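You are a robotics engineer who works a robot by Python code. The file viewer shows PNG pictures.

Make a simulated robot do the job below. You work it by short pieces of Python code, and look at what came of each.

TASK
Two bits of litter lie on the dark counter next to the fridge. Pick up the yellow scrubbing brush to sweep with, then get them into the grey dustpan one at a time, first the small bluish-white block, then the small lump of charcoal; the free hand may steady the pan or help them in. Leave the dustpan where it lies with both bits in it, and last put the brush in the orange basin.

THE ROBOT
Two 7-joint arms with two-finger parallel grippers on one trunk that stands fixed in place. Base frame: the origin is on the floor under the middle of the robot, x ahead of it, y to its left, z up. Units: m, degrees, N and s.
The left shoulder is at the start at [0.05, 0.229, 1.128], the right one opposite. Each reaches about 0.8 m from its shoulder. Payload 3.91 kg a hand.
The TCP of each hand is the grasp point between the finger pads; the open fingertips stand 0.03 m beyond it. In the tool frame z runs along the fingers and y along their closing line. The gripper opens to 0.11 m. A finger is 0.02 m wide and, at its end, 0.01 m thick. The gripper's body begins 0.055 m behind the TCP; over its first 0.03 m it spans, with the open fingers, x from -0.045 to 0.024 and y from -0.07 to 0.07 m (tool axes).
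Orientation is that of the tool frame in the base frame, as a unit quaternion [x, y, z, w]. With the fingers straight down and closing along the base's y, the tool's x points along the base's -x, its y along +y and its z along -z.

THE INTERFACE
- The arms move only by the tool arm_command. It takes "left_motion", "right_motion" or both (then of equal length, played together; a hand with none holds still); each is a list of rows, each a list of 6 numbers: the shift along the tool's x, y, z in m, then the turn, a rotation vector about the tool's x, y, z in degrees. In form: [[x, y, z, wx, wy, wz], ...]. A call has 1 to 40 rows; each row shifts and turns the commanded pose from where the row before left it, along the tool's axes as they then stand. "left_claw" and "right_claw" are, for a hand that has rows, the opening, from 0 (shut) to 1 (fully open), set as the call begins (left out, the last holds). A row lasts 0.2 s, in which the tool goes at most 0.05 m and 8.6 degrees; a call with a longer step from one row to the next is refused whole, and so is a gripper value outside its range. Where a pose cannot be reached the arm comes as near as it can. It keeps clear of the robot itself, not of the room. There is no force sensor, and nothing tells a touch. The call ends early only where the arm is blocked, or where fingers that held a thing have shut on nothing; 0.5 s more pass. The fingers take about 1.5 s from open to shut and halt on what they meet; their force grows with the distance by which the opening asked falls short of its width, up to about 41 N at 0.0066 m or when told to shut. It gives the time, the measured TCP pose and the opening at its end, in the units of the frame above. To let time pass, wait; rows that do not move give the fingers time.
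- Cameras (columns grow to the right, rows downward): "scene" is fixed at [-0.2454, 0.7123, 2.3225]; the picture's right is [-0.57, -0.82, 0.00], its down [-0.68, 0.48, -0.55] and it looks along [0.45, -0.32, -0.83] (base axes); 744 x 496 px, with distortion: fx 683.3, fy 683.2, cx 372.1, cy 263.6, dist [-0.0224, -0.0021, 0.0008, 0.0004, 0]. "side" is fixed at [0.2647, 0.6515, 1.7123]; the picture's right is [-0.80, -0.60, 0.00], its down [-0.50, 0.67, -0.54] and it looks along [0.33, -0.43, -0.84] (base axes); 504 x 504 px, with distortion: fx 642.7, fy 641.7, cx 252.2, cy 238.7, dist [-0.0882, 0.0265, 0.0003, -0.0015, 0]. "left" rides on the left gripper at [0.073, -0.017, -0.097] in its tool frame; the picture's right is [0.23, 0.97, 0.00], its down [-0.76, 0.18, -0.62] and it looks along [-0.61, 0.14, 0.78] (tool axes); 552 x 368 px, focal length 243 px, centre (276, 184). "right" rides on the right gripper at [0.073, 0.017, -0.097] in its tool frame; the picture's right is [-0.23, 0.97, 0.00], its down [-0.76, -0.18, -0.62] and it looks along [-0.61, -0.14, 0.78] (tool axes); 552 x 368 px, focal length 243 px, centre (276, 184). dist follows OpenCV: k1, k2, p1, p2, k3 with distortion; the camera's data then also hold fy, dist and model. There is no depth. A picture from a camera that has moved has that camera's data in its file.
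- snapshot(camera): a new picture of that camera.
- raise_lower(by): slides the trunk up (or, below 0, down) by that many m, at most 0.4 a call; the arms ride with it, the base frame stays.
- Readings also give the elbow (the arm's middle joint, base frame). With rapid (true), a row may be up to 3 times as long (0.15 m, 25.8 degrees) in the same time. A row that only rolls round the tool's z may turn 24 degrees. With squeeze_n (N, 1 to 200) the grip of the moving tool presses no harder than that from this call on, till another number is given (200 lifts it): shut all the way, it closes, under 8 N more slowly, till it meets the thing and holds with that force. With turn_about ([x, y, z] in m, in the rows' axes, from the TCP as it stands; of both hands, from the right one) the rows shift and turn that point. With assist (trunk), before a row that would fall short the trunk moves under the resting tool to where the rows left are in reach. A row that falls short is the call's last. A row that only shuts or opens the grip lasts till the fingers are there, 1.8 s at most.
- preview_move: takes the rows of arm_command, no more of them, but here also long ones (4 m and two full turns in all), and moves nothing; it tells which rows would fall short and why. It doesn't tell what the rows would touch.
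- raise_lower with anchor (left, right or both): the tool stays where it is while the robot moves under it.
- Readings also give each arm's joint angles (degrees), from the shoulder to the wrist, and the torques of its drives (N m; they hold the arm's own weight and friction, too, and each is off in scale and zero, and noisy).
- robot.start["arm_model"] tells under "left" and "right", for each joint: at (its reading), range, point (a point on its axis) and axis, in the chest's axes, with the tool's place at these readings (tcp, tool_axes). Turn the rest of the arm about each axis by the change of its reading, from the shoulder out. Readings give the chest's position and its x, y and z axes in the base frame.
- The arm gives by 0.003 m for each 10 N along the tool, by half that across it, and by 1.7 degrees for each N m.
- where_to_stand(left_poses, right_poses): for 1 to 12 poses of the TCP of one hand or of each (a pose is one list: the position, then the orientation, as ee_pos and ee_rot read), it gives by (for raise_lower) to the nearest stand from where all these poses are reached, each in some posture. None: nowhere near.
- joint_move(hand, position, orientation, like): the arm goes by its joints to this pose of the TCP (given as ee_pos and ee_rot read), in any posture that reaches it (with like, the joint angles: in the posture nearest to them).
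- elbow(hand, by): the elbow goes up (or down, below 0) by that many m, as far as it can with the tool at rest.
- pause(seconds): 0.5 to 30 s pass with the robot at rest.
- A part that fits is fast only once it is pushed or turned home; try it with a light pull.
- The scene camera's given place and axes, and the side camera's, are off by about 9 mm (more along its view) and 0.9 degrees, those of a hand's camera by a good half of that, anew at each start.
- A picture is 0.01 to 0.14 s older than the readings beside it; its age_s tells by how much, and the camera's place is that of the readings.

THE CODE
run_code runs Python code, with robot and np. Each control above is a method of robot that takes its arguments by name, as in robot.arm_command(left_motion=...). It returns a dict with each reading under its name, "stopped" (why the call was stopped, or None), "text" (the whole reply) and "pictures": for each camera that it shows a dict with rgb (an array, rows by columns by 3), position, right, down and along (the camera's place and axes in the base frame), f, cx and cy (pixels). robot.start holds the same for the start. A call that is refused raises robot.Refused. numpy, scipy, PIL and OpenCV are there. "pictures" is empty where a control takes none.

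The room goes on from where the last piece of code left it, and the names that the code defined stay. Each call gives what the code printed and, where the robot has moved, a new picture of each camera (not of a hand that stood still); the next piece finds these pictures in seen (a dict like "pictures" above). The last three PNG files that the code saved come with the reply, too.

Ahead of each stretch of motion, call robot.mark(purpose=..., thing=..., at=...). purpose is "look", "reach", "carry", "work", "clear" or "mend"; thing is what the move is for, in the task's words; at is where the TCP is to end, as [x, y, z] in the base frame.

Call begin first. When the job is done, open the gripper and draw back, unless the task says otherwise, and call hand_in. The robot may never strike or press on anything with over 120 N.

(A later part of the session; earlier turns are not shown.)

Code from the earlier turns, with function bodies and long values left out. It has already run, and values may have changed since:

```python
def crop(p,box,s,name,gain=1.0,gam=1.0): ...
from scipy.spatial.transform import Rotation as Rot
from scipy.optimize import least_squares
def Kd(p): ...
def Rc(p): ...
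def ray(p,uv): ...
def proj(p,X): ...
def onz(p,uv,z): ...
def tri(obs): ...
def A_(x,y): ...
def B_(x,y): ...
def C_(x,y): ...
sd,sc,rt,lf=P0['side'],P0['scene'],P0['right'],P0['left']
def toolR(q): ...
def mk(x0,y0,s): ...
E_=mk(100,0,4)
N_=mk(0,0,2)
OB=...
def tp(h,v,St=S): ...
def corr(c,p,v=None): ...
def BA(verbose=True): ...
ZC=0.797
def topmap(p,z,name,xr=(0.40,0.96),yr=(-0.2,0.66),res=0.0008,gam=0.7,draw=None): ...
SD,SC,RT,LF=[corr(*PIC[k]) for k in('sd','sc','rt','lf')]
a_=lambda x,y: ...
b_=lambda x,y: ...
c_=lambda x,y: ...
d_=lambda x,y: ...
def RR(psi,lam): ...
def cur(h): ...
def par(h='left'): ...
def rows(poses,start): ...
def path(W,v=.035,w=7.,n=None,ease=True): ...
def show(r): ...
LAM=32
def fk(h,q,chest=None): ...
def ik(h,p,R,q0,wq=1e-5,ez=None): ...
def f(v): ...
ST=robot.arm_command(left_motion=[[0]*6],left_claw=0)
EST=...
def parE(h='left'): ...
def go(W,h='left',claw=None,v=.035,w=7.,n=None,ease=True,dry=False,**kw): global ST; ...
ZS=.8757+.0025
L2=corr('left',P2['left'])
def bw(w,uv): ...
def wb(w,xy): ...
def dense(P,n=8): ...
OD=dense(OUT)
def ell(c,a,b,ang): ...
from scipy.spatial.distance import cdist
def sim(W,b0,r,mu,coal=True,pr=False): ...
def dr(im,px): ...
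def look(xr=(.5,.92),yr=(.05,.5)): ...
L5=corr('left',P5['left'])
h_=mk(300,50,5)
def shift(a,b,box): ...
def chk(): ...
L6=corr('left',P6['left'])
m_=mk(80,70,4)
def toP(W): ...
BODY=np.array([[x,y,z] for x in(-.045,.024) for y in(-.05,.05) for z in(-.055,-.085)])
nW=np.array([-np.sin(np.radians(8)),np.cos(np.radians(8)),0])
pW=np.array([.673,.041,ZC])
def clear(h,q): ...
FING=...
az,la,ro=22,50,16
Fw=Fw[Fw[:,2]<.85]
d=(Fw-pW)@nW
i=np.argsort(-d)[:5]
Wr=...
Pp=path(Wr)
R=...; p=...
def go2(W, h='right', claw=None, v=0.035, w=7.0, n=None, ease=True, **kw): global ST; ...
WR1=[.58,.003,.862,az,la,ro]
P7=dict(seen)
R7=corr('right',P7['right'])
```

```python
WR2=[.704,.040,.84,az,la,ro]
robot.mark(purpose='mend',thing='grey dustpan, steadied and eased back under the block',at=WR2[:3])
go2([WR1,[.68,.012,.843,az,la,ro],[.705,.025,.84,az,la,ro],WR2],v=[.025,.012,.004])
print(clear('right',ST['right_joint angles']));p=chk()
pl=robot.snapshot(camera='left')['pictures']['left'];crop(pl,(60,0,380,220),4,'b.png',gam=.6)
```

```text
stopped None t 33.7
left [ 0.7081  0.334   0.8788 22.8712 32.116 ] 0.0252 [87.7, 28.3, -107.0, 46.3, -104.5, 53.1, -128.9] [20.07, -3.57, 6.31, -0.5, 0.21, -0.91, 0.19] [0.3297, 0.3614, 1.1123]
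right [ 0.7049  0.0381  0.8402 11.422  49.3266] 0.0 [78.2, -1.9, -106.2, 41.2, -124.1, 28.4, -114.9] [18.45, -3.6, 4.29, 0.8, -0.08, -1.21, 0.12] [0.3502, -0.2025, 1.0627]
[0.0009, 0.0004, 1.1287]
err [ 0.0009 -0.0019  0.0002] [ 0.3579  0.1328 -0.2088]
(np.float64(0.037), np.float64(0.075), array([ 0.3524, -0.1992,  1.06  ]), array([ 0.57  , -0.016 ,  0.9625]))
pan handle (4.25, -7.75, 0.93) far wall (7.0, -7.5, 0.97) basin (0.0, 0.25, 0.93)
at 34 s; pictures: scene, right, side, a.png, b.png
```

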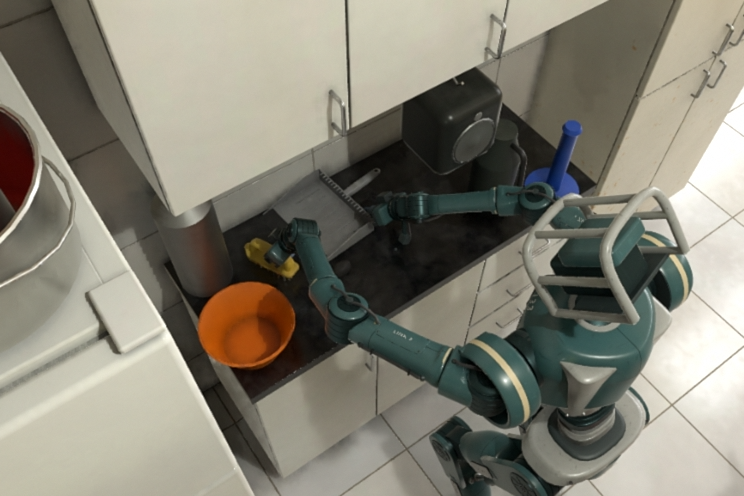

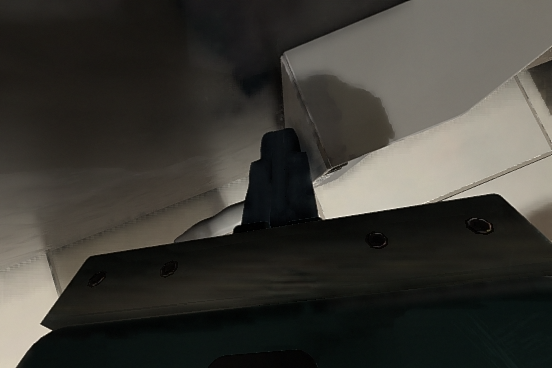

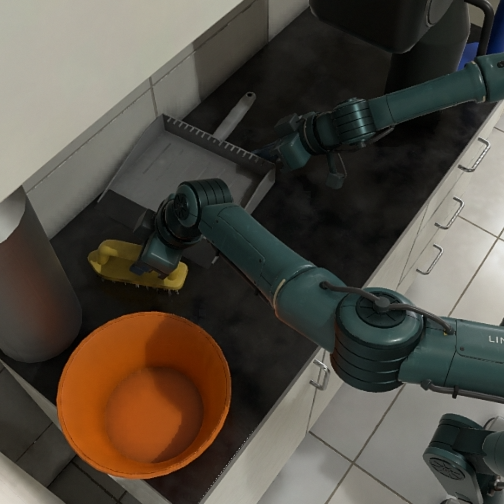

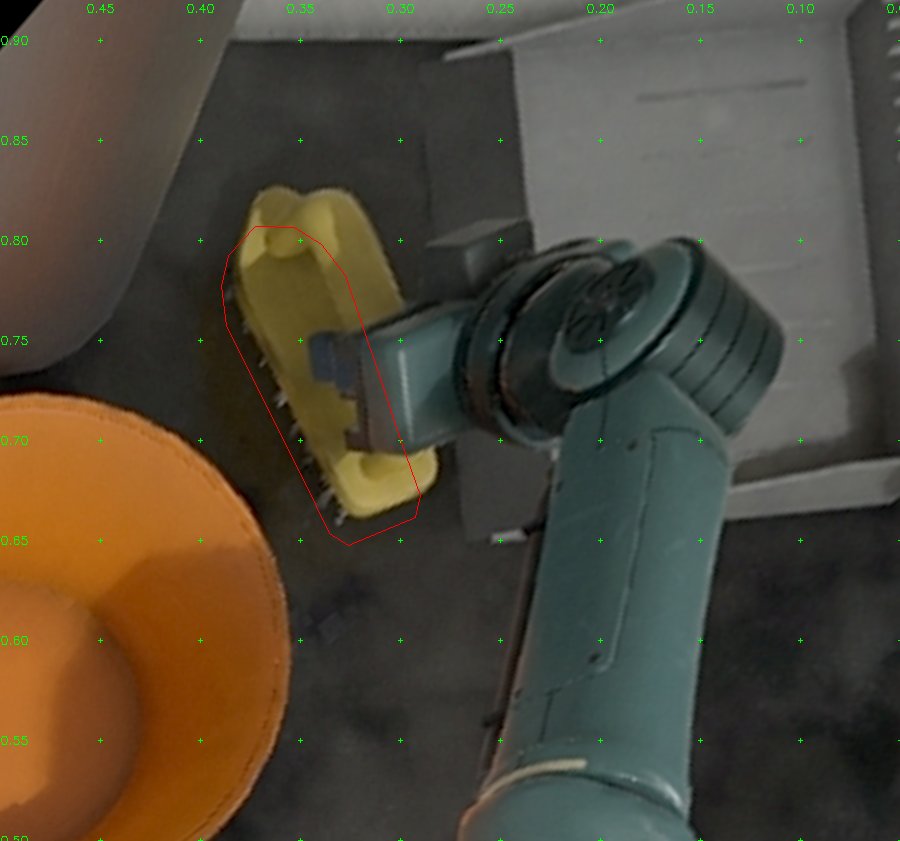

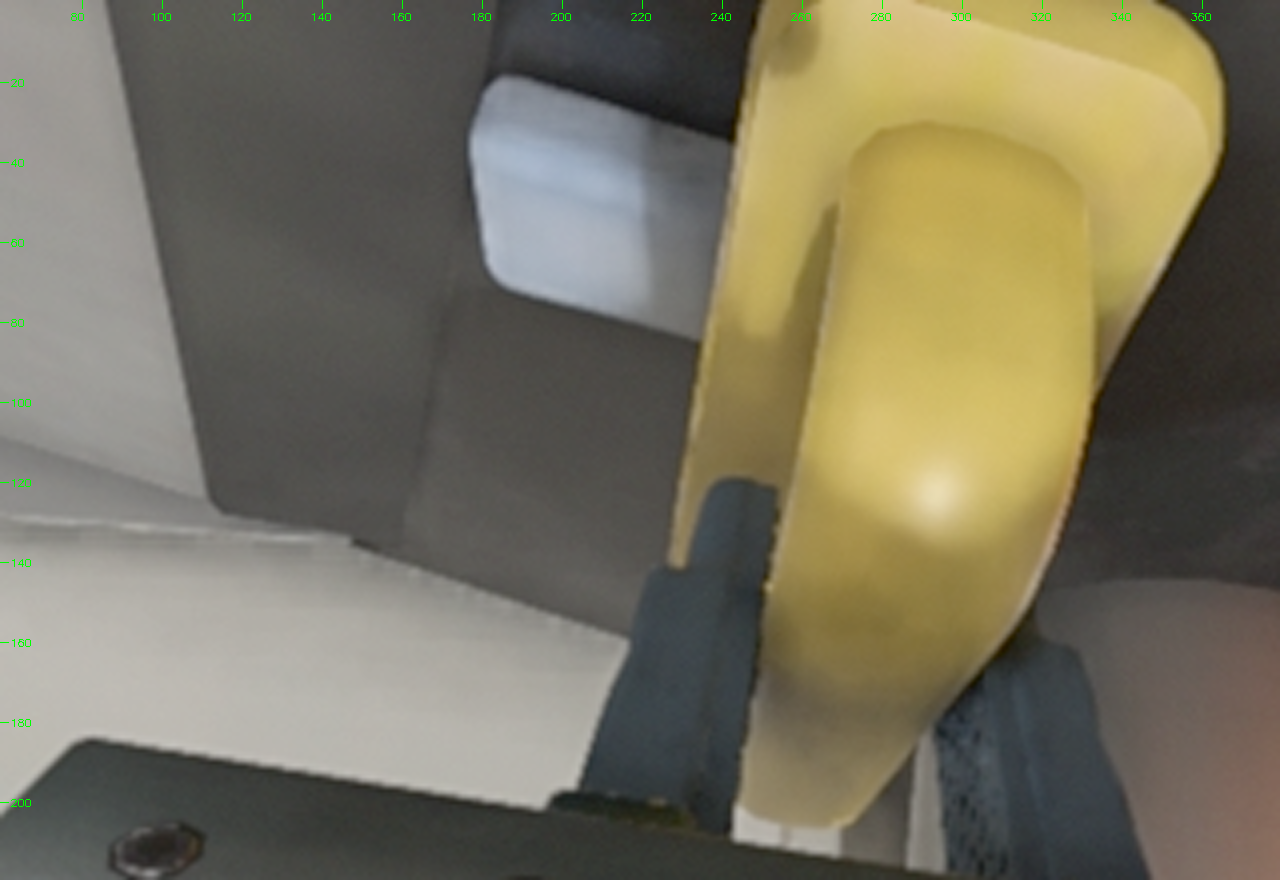

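```python
P8=dict(seen);S8=ST;L8=corr('left',pl)
def sil_res(obs,c,Rb,hs,rr):
    # signed distance of rays from a rounded box
    out=[]
    for p,uv in obs:
        o,r=ray(p,uv);t=(c-o)@r+np.linspace(-.03,.03,241);X=(o+t[:,None]*r-c)@Rb
        q=np.abs(X)-(hs-rr);out.append((np.linalg.norm(np.maximum(q,0),axis=1)+np.minimum(q.max(1),0)-rr).min())
    return np.array(out)
o2=[(L2,h_(*q)) for q in[(280,135),(360,139),(440,146),(468,165),(474,210),(466,250),(420,315),(378,376),(352,391),(280,385),(215,377),(194,358),(194,315),(220,235),(247,155)]]
oR=[(RT,E_(*q)) for q in[(910,404),(945,395),(961,405),(966,445),(970,480),(940,494),(912,499),(901,485),(895,450),(891,417)]]
oS=[(SD,A_(*q)) for q in[(863,452),(890,465),(916,481),(918,494),(905,513),(892,526),(862,513),(837,497),(836,486),(848,468)]]
n_=mk(0,0,5);o5=[(L5,n_(*q)) for q in[(935,54),(1080,98),(1200,137),(897,72),(878,140),(888,230),(902,310),(935,336),(1050,369),(1170,399)]]
def f(v):
    hs=v[:3];rr=v[3];r=[]
    for i,o in enumerate([o2,oR,oS,o5]):
        r+=list(sil_res(o,np.array([v[4+3*i],v[5+3*i],ZC+hs[2]]),Rot.from_euler('z',v[6+3*i]).as_matrix(),hs,rr))
    return np.array(r)*1000
s=least_squares(f,[.02,.015,.007,.003]+[.474,.073,.07]*3+[.69,.323,-.66],x_scale=[.001]*4+[.001,.001,.05]*4);print(s.x,np.abs(s.fun).max())
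HS,RRD=s.x[:3],s.x[3]
q_=mk(60,0,6);r_=mk(420,0,8)
o6=[(L6,q_(*q)) for q in[(745,31),(900,100),(1080,185),(705,62),(680,130),(677,310),(705,360),(860,425),(1010,484)]]
o7=[(R7,r_(*q)) for q in[(243,600),(262,565),(400,485),(560,412),(595,418),(622,470),(600,515),(480,590),(300,667),(265,655)]]
def f(v):
    Rb=Rot.from_euler('ZYX',v[3:6]).as_matrix()
    return np.r_[sil_res(o6,v[:3],Rb,HS,RRD),sil_res(o7,v[:3]+v[6:9],Rb,HS,RRD),v[6:9]*.2]*1000
s=least_squares(f,[.725,.29,.805,-1.2,0,0,0,0,0],x_scale=[.001]*3+[.05]*3+[.001]*3);print(s.x[:3],np.degrees(s.x[3:6]),s.x[6:],np.abs(s.fun).max())
s_=mk(60,0,4);o8=[(L8,s_(*q)) for q in[(510,74),(620,108),(720,138),(484,92),(469,145),(477,210),(486,268),(510,290),(600,316),(690,340)]]
def f(v): return sil_res(o8,v[:3],Rot.from_euler('ZYX',[v[3],v[4],0]).as_matrix(),HS,RRD)*1000
s=least_squares(f,[.725,.29,.805,-1.2,0],x_scale=[.001]*3+[.05]*2);print(s.x[:3],np.degrees(s.x[3:]),np.abs(s.fun).max(),wb(par(),s.x[:2]))
print('lip',[onz(L8,s_(*q),ZC) for q in[(500,10),(488,70),(445,300),(425,430)]])
```

```text
[ 0.0205  0.0154  0.0084  0.0056  0.4752  0.0746  0.0613  0.4747  0.073   0.0497  0.4749  0.0726  0.0014  0.6906  0.3239 -0.6775] 0.8918675585054807
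[0.7304 0.291  0.8051] [-80.8421  -0.7734  -2.9514] [0.0031 0.0013 0.0026] 0.6471770848742114
[0.7343 0.2984 0.8058] [-71.6144  -0.7714] 0.1316284130406919 [ 0.0102 -0.043 ]
lip [array([0.7206, 0.2744, 0.797 ]), array([0.7304, 0.2752, 0.797 ]), array([0.7831, 0.28  , 0.797 ]), array([0.8303, 0.2853, 0.797 ])]
at 34 s; pictures: none, as the robot has not moved
```

```python
def panoff(p):
    a=shift(sd,p,(232,95,256,118));b=shift(sd,p,(86,192,116,220))
    h0=np.array(OB['hole']['sd']);f0=np.array(OB['wallfar_tip']['sd'])
    A0,A1,B0_,B1_=onz(SD,h0,.86),onz(SD,h0+a[:2],.86),onz(SD,f0,.802),onz(SD,f0+b[:2],.802)
    an=lambda v:np.degrees(np.arctan2(v[1],v[0]))
    return (A1-A0)[:2],(B1_-B0_)[:2],an(B1_-A1)-an(B0_-A0),a[2],b[2]
print(panoff(P8['side']))
T=np.array([-.002,.021,0]);aa=np.array([.316,-.949,0]);n=14
k=np.ones(n);k[0]=k[-1]=.5;u=np.cumsum(k)/k.sum();ph0=np.radians(5);ph=ph0+u*np.radians(81)
sT=np.clip((np.cos(ph0)-np.cos(ph))/(np.cos(ph0)-np.cos(np.radians(72))),0,1)
pL,RL=EST['left'];pR,RRr=EST['right']
PL=[(pL+aa*.036*(np.cos(ph0)-np.cos(f_))+np.array([0,0,.038*(np.sin(f_)-np.sin(ph0))])+s__*T,RL) for f_,s__ in zip(ph,sT)]
PR=[(pR+s__*T,RRr) for s__ in sT]
for dz in(.004,.005): PL.append((PL[-1][0]+[0,0,dz],RL));PR.append(PR[-1])
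print(np.array([p_ for p_,_ in PL]))
a=dict(left_motion=rows(PL,EST['left']),right_motion=rows(PR,EST['right']))
t=robot.preview_move(**a)['text'];print(t);assert 'short' not in t
robot.mark(purpose='work',thing='small bluish-white block, brushed up over the dustpan lip while the free hand steadies the pan',at=PL[-1][0].tolist())
ST=robot.arm_command(**a);show(ST);EST['left']=PL[-1];EST['right']=PR[-1]
p=chk();print(panoff(p))
```

```text
(array([ 0.006 , -0.0209]), array([ 0.0017, -0.0191]), np.float64(0.7846229788822683), 0.94, 0.97)
[[0.7091 0.3319 0.8813]
 [0.7093 0.3319 0.8854]
 [0.7095 0.3318 0.8893]
 [0.7099 0.3316 0.8931]
 [0.7104 0.3314 0.8967]
 [0.7109 0.3312 0.9   ]
 [0.7115 0.3309 0.9031]
 [0.7122 0.3306 0.9058]
 [0.713  0.3303 0.9082]
 [0.7138 0.3299 0.9102]
 [0.7146 0.3296 0.9118]
 [0.7157 0.3268 0.9129]
 [0.717  0.3232 0.9137]
 [0.7176 0.3213 0.9139]
 [0.7176 0.3213 0.9179]
 [0.7176 0.3213 0.9229]]
every row is in reach
stopped None t 37.3
left [ 0.7179  0.3215  0.9231 22.5551 31.9587] 0.0252 [91.3, 27.0, -105.3, 45.2, -102.3, 57.2, -131.7] [20.88, 0.96, 5.27, -1.26, -0.72, -0.33, 0.1] [0.3364, 0.3526, 1.1286]
right [ 0.7022  0.0617  0.8394 11.64   49.5849] 0.0 [77.4, -6.3, -105.9, 36.3, -122.6, 28.3, -116.5] [17.36, -1.37, 3.21, -0.13, -0.22, -0.62, 0.1] [0.347, -0.1763, 1.0574]
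[0.0009, 0.0004, 1.1287]
pan handle (4.5, 0.75, 0.97) far wall (2.25, -6.5, 0.85) basin (0.0, 0.25, 0.93)
(array([-0.0078, -0.0034]), array([ 0.0069, -0.0125]), np.float64(-2.8679546920271974), 0.97, 0.85)
at 37 s; pictures: scene, right, left, side, a.png
```

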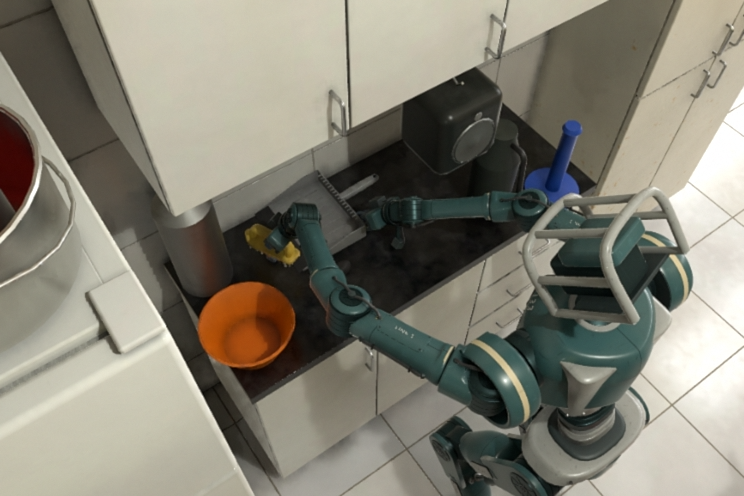

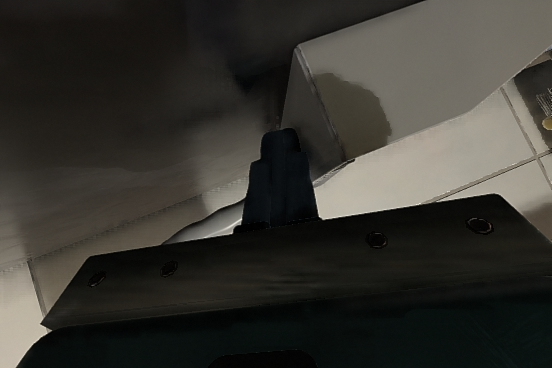

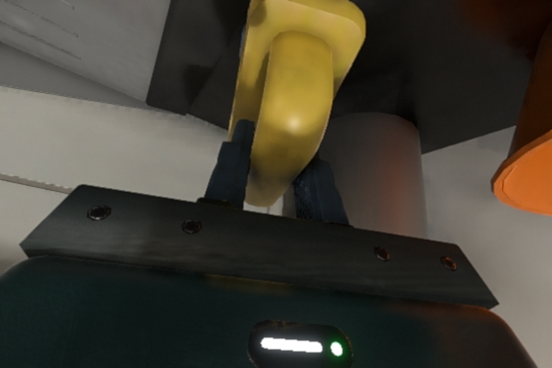

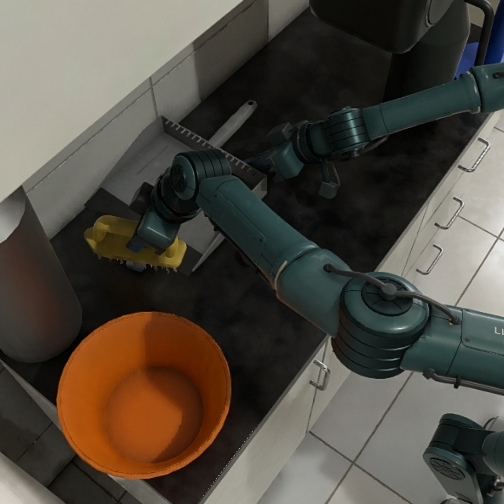

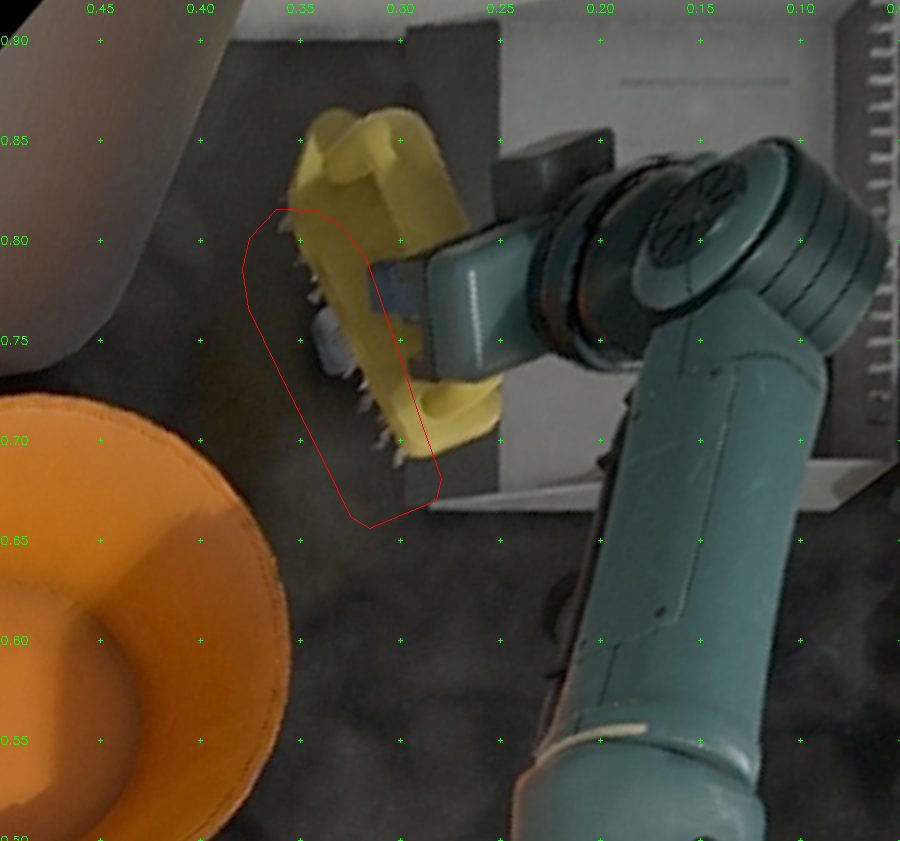

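```python
P9=dict(seen);S9=ST
L9=corr('left',P9['left']);R9=corr('right',P9['right'])
def avg(cam,n=6):
    ps=[robot.snapshot(camera=cam)['pictures'][cam] for _ in range(n)]
    p=dict(ps[0]);p['rgb']=np.mean([q['rgb'] for q in ps],0).round().astype(np.uint8);return corr(cam,p)
L9=avg('left');R9=avg('right');SD9=avg('side')
crop(L9,(120,0,420,170),4,'a.png',gam=.5,gain=1.2)
crop(SD9,(70,170,240,300),7,'b.png',gam=.55)
crop(R9,(150,0,552,260),3,'c.png',gam=.5)
```

```text
at 37 s; pictures: a.png, b.png, c.png
```

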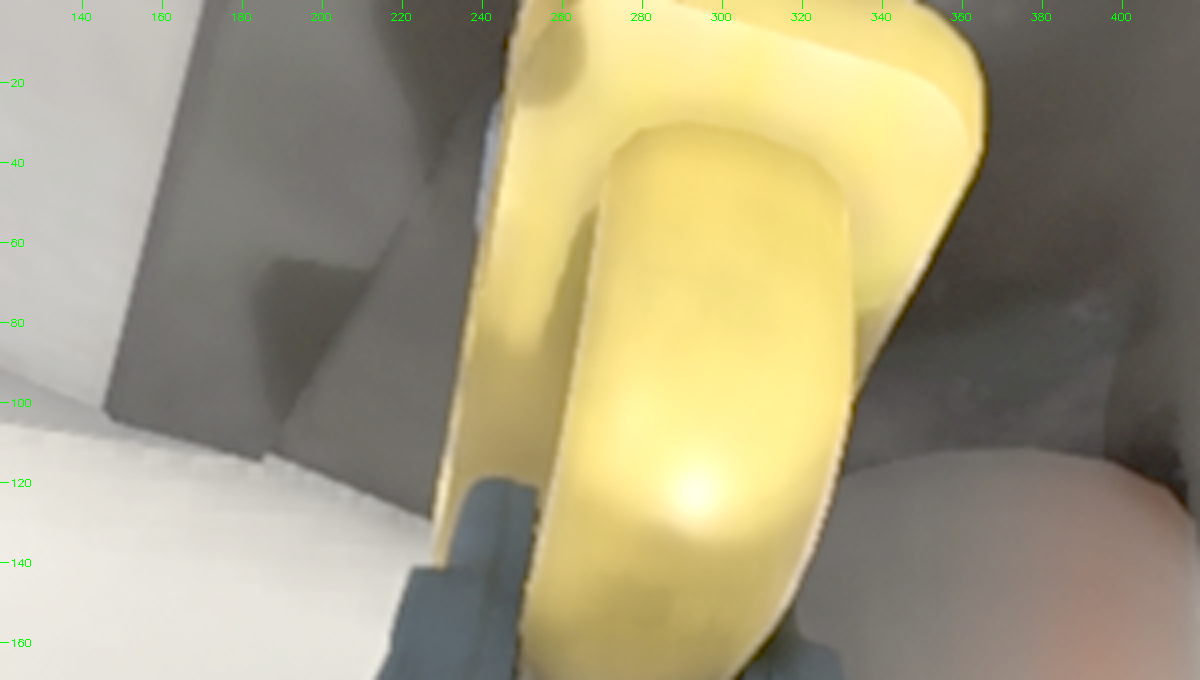

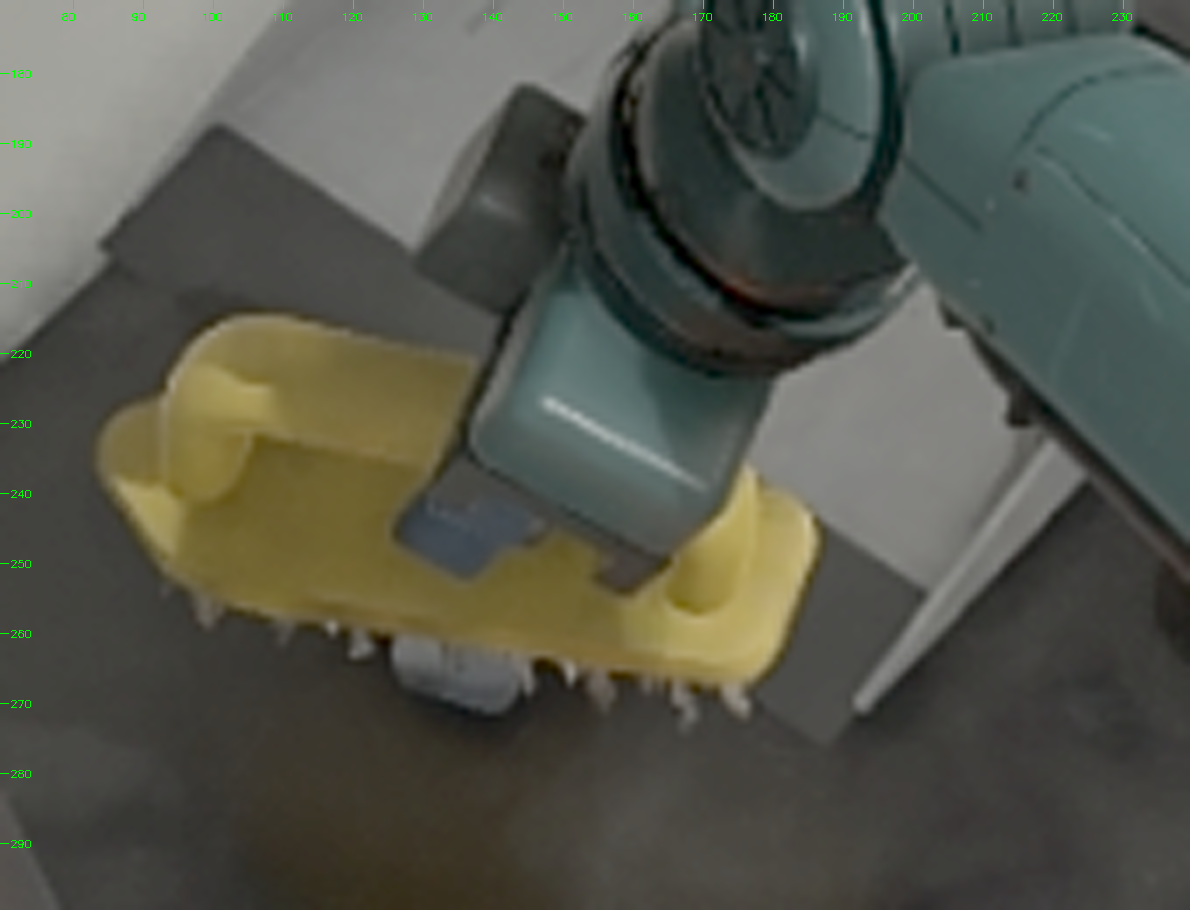

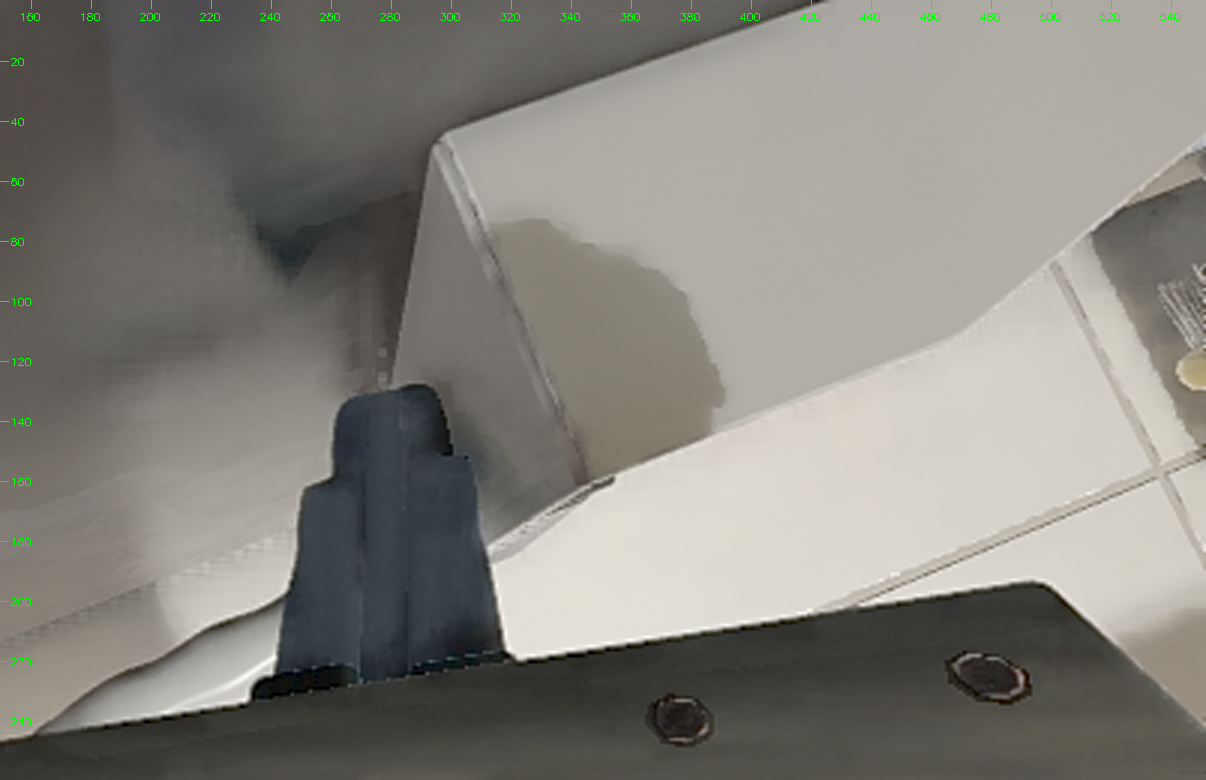

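```python
t_=mk(120,0,4);u_=mk(70,170,7)
print('lip L',[onz(L9,t_(*q),ZC)[:2] for q in[(430,180),(375,270),(290,415)]],'ramp top',[onz(L9,t_(*q),ZC+.0035)[:2] for q in[(203,10),(108,400)]])
print('lip S',[onz(SD,u_(*q),ZC)[:2] for q in[(825,745),(765,707),(180,298)]],'walltip',onz(SD,u_(860,711),.802),onz(SD,u_(1050,440),.815))
o9=[(SD,u_(*q)) for q in[(392,655),(400,682),(450,702),(495,714),(518,700),(527,670)]]+[(L9,t_(*q)) for q in[(492,112),(483,165),(477,220)]]
def f(v): return sil_res(o9,np.array([v[0],v[1],ZC+HS[2]]),Rot.from_euler('z',v[2]).as_matrix(),HS,RRD)*1000
s=least_squares(f,[.745,.32,-1.2],x_scale=[.001,.001,.05]);print(s.x[:2],np.degrees(s.x[2]),s.fun)
bp=np.array([onz(L9,t_(*q),ZC)[:2] for q in[(850,472),(930,453),(1030,446),(1110,458),(1170,488)]]+[onz(SD,N_(*q),ZC)[:2] for q in[(162,650),(130,700),(70,724),(10,705)]])
s=least_squares(lambda v:np.linalg.norm(bp-v[:2],axis=1)-v[2],[.8,.5,.07]);print('bottle',s.x,s.fun);BOT=s.x
w=[.72,.379,ZS,5,LAM];print(cdist(bw(w,OD),[BOT[:2]]).min()-BOT[2])
```

```text
lip L [array([0.7796, 0.2982]), array([0.8115, 0.2975]), array([0.8826, 0.2967])] ramp top [array([0.7702, 0.2514]), array([0.9093, 0.2512])]
lip S [array([0.6708, 0.2943]), array([0.6887, 0.2949]), array([0.8838, 0.2929])] walltip [0.6679 0.2843 0.802 ] [0.6742 0.2044 0.815 ]
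[0.7537 0.322 ] -68.53792336726488 [-0.4391 -1.1892 -1.0878 -0.7604 -0.1239 -0.9644 -1.1688 -0.8036 -0.4986]
bottle [0.8048 0.5004 0.0679] [ 0.0004 -0.0008 -0.      0.0005  0.0001  0.0001  0.     -0.0005  0.0002]
0.01839208536675807
at 37 s; pictures: none, as the robot has not moved
```

```python
robot.mark(purpose='mend',thing='small bluish-white block, squared against the dustpan lip with the brush',at=[.732,.3565,ZS])
go([[.714,.368,.916,8,LAM],[.714,.378,.896,6,LAM],[.714,.376,ZS,6,LAM],[.716,.368,ZS,5.5,LAM],[.731,.361,ZS,4.5,LAM],[.732,.3565,ZS,4.5,LAM]],v=[.018,.012,.01,.007,.006,.004],w=5)
p=chk();print(panoff(p))
crop(ST['pictures']['left'] if 'left' in ST['pictures'] else avg('left'),(60,0,380,220),4,'b.png',gam=.6)
```

```text
stopped None t 40.3
left [ 0.7325  0.3585  0.8778  4.5182 31.8433] 0.0252 [83.1, 25.3, -97.0, 28.4, -90.0, 48.3, -170.0] [20.23, -2.4, 4.31, 0.05, 0.63, -0.65, 0.16] [0.3359, 0.3448, 1.0923]
right [ 0.7024  0.0603  0.8389 11.5971 49.6612] 0.0 [77.4, -6.3, -105.9, 36.3, -122.7, 28.3, -116.4] [17.73, -1.83, 3.44, 0.6, -0.18, -0.73, 0.16] [0.347, -0.1763, 1.0574]
[0.0008, 0.0004, 1.1287]
err [ 0.0005  0.002  -0.0004] [-0.3321  0.1573  0.1855]
pan handle (4.75, 0.25, 0.97) far wall (2.5, -7.0, 0.84) basin (0.0, 0.25, 0.93)
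(array([-0.0074, -0.0047]), array([ 0.0074, -0.0136]), np.float64(-2.855456348631705), 0.97, 0.84)
at 40 s; pictures: scene, left, side, a.png, b.png
```

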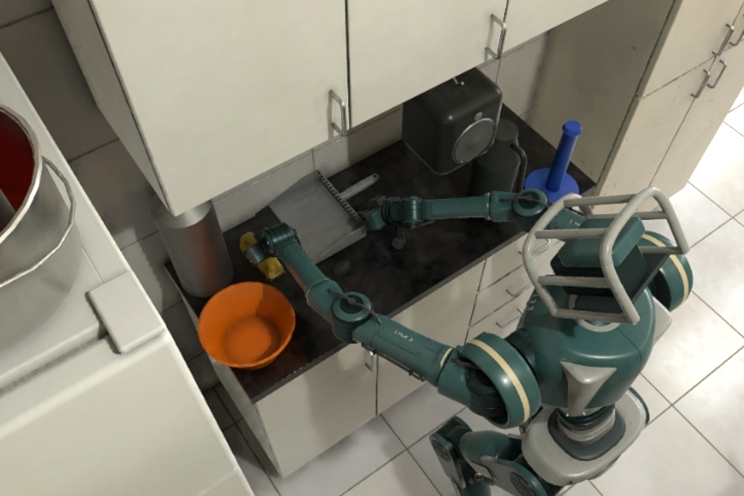

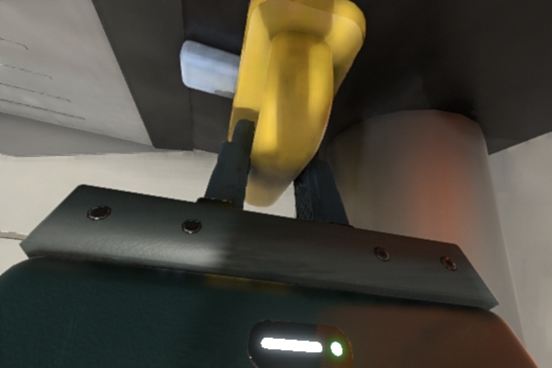

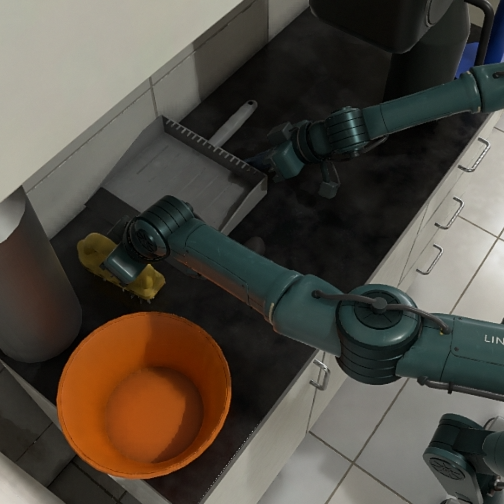

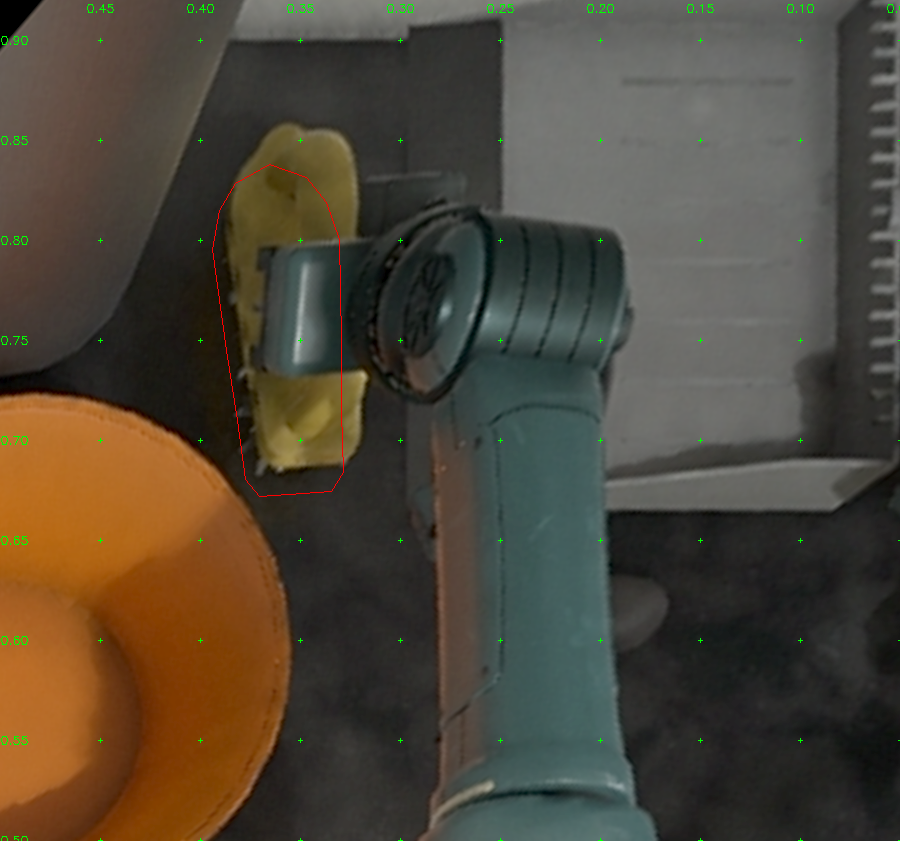

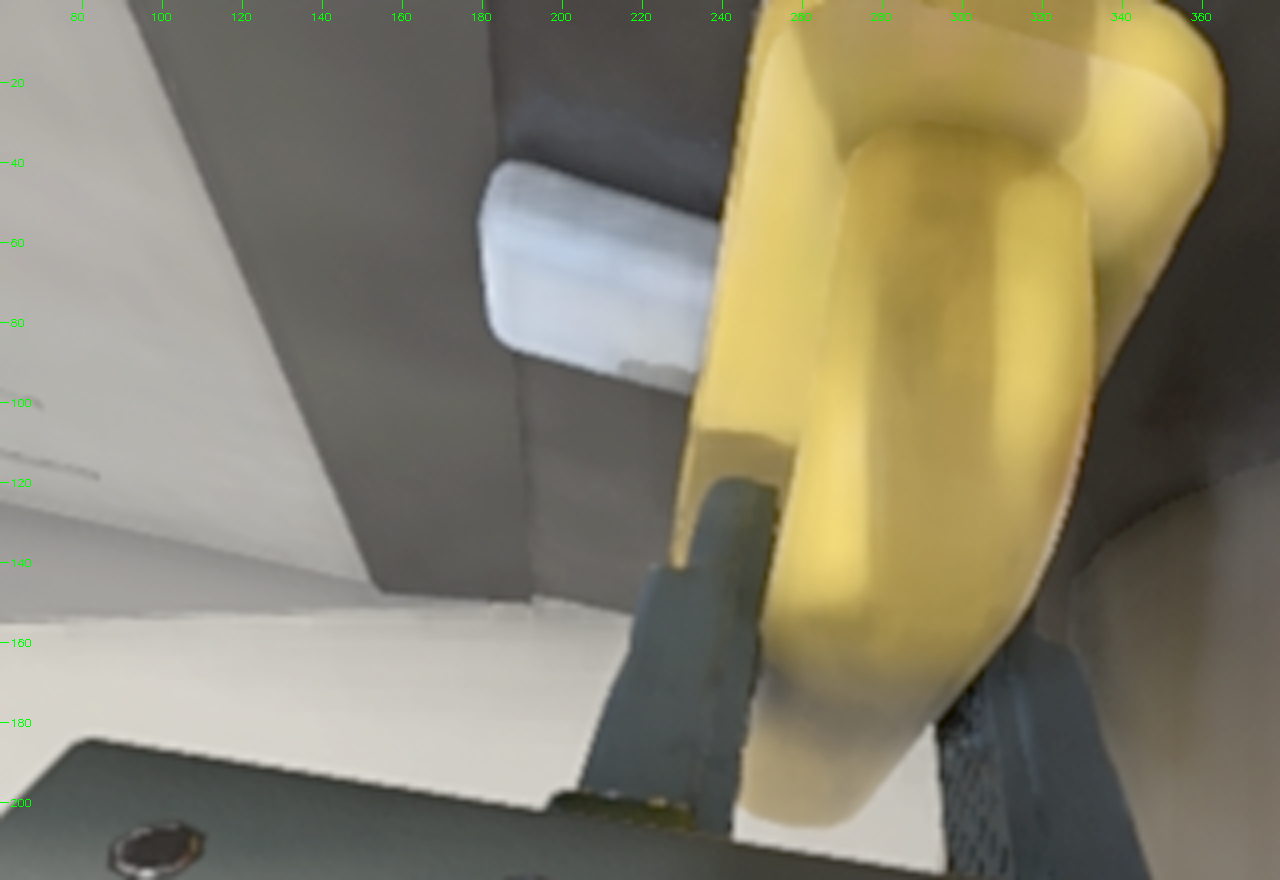

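```python
P10=dict(seen);S10=ST
A0=np.array([.732,.3565,ZS]);EST['left']=(A0.copy(),EST['left'][1])
def arc(f): 
    f=np.radians(f);f0=np.radians(4);return [A0[0],A0[1]-.036*(np.cos(f0)-np.cos(f))-.0015*np.sin(f),A0[2]+.038*(np.sin(f)-np.sin(f0)),4.5,LAM]
robot.mark(purpose='work',thing='small bluish-white block, brushed up over the dustpan lip',at=arc(52)[:3])
go([arc(f) for f in(16,28,40,52)],v=.006)
p=chk();print(panoff(p))
crop(avg('left',3),(60,0,380,220),4,'b.png',gam=.6)
crop(avg('right',3),(452,0,552,140),7,'c.png',gam=.6)
```

```text
stopped None t 42.2
left [ 0.7315  0.3437  0.9063  4.6273 31.9524] 0.0252 [86.5, 27.1, -98.3, 34.7, -92.1, 50.8, -164.6] [18.37, -1.69, 4.31, 0.51, 0.66, -0.47, 0.14] [0.3346, 0.3535, 1.1067]
right [ 0.7024  0.0601  0.8389 11.5971 49.6612] 0.0 [77.3, -6.3, -105.9, 36.2, -122.7, 28.4, -116.5] [16.96, -3.46, 3.83, 0.68, 0.0, -1.01, 0.11] [0.347, -0.1763, 1.0574]
[0.0006, 0.0004, 1.1287]
err [-0.0005  0.0021  0.0008] [-0.3592  0.0485  0.0742]
pan handle (4.75, 0.25, 0.97) far wall (2.75, -7.25, 0.84) basin (0.0, 0.25, 0.93)
(array([-0.0074, -0.0047]), array([ 0.0074, -0.0142]), np.float64(-2.8979341365971862), 0.97, 0.84)
at 42 s; pictures: scene, left, side, a.png, b.png, c.png
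```

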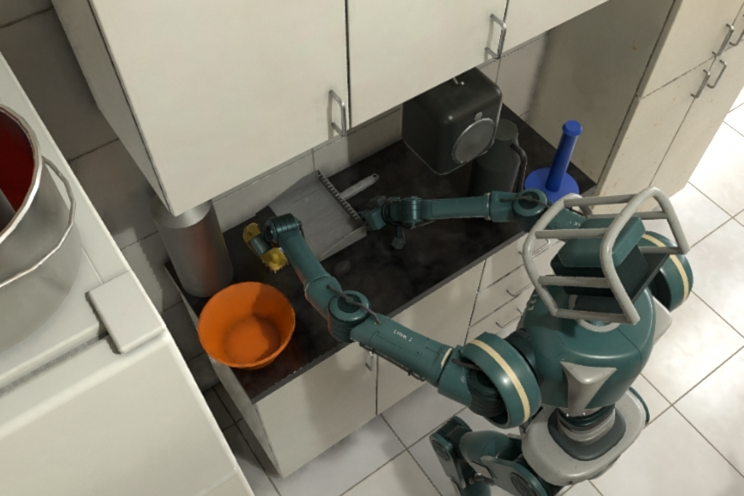

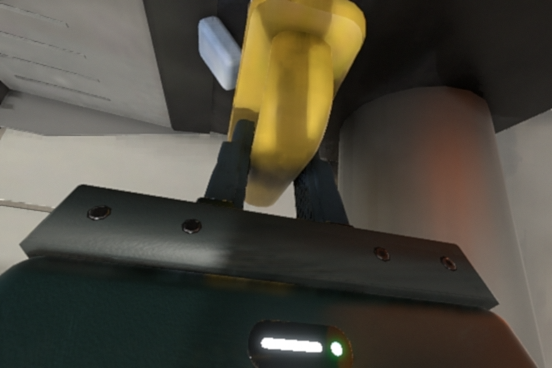

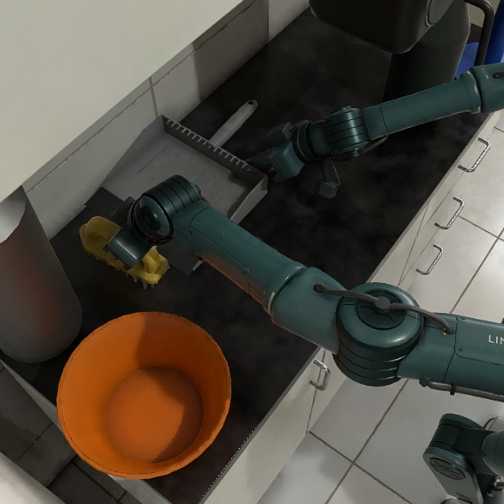

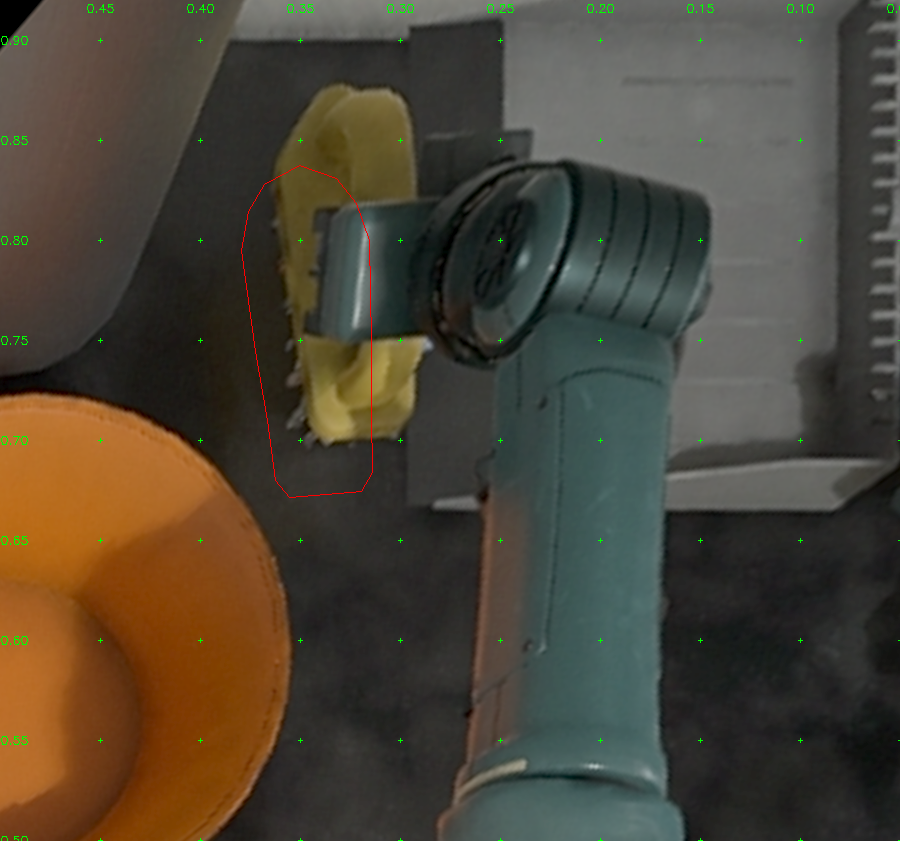

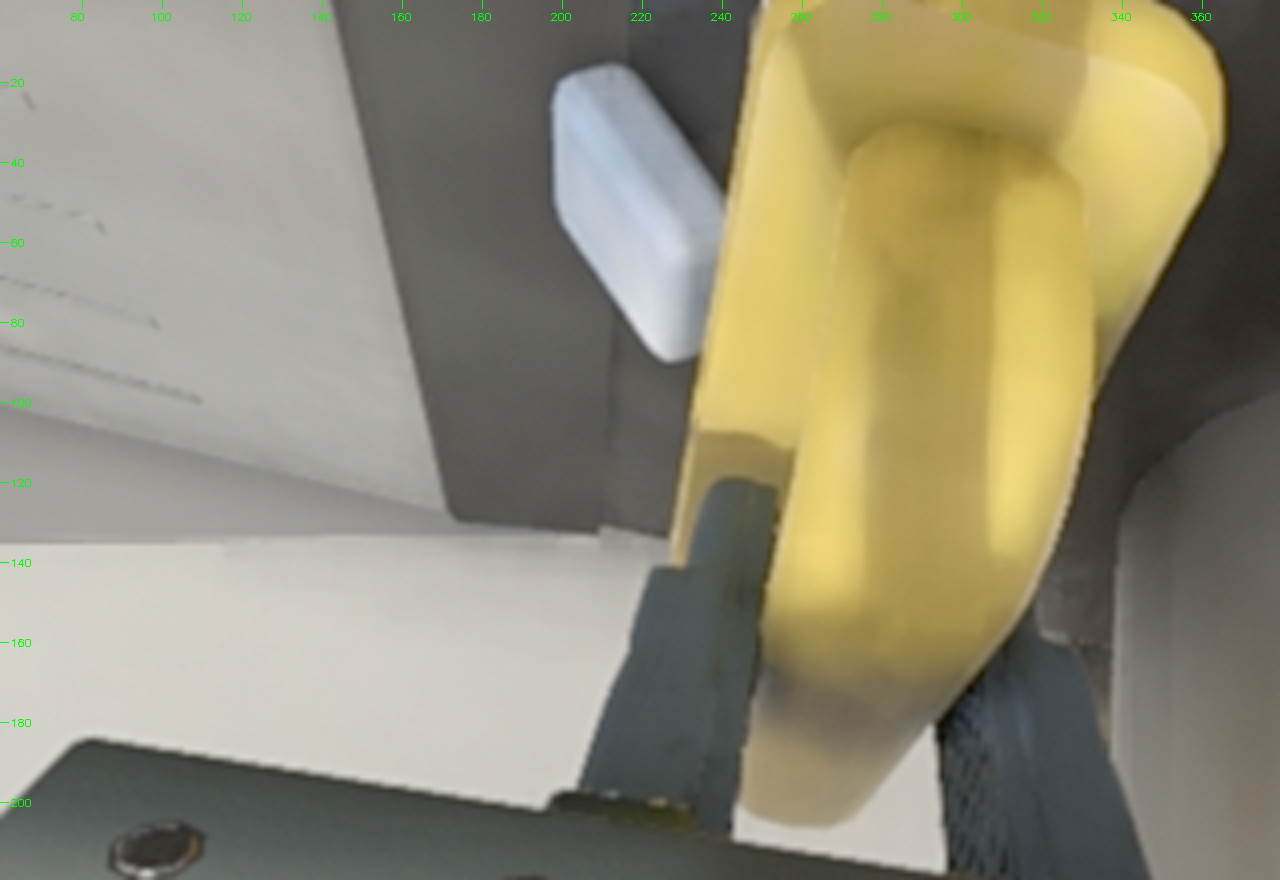

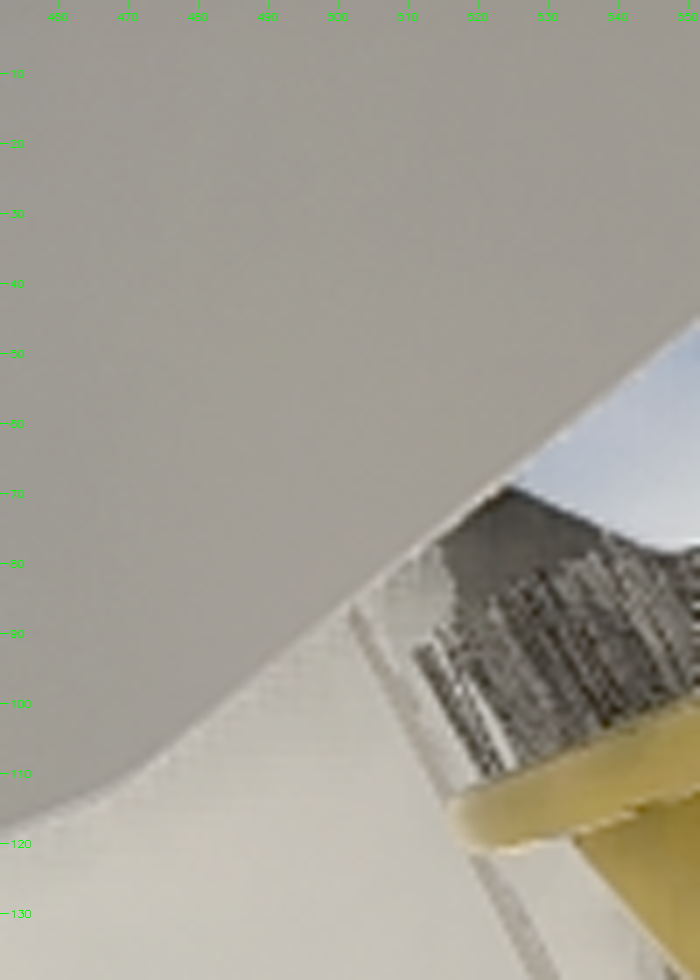

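```python
EST['left']=(np.array(arc(52)[:3]),EST['left'][1])
e=np.array(arc(90))
Wa=[arc(65),np.array(arc(78))+[0,0,.0005,0,0],e+[0,0,.001,0,0],e+[0,-.003,.005,0,0],e+[0,-.002,.011,0,0]]
robot.mark(purpose='work',thing='small bluish-white block, brushed up over the dustpan lip',at=Wa[-1][:3].tolist())
go(Wa,v=.006)
p=chk();print(panoff(p))
crop(avg('left',3),(60,0,380,220),4,'b.png',gam=.6)
crop(avg('right',3),(452,0,552,140),7,'c.png',gam=.6)
```

```text
stopped None t 44.1
left [ 0.7316  0.3176  0.9237  4.4683 32.4018] 0.0252 [88.9, 27.3, -99.2, 39.7, -94.0, 52.2, -159.1] [20.21, -0.1, 5.58, -1.16, -0.25, -0.66, 0.07] [0.3326, 0.356, 1.1206]
right [ 0.7032  0.0621  0.8396 11.7673 49.7388] 0.0 [77.4, -6.4, -105.9, 36.3, -122.6, 28.3, -116.5] [16.66, -0.46, 3.26, -0.41, -0.2, -0.39, 0.09] [0.347, -0.1763, 1.0574]
[0.0009, 0.0005, 1.1287]
err [-0.0004  0.0005 -0.0008] [ 0.207  -0.4015 -0.0929]
pan handle (5.0, 1.0, 0.97) far wall (-20.0, 19.25, 0.66) basin (0.0, 0.25, 0.94)
(array([-0.009 , -0.0035]), array([-0.0014,  0.05  ]), np.float64(1.1012339806769376), 0.97, 0.66)
at 44 s; pictures: scene, left, side, a.png, b.png, c.png
```

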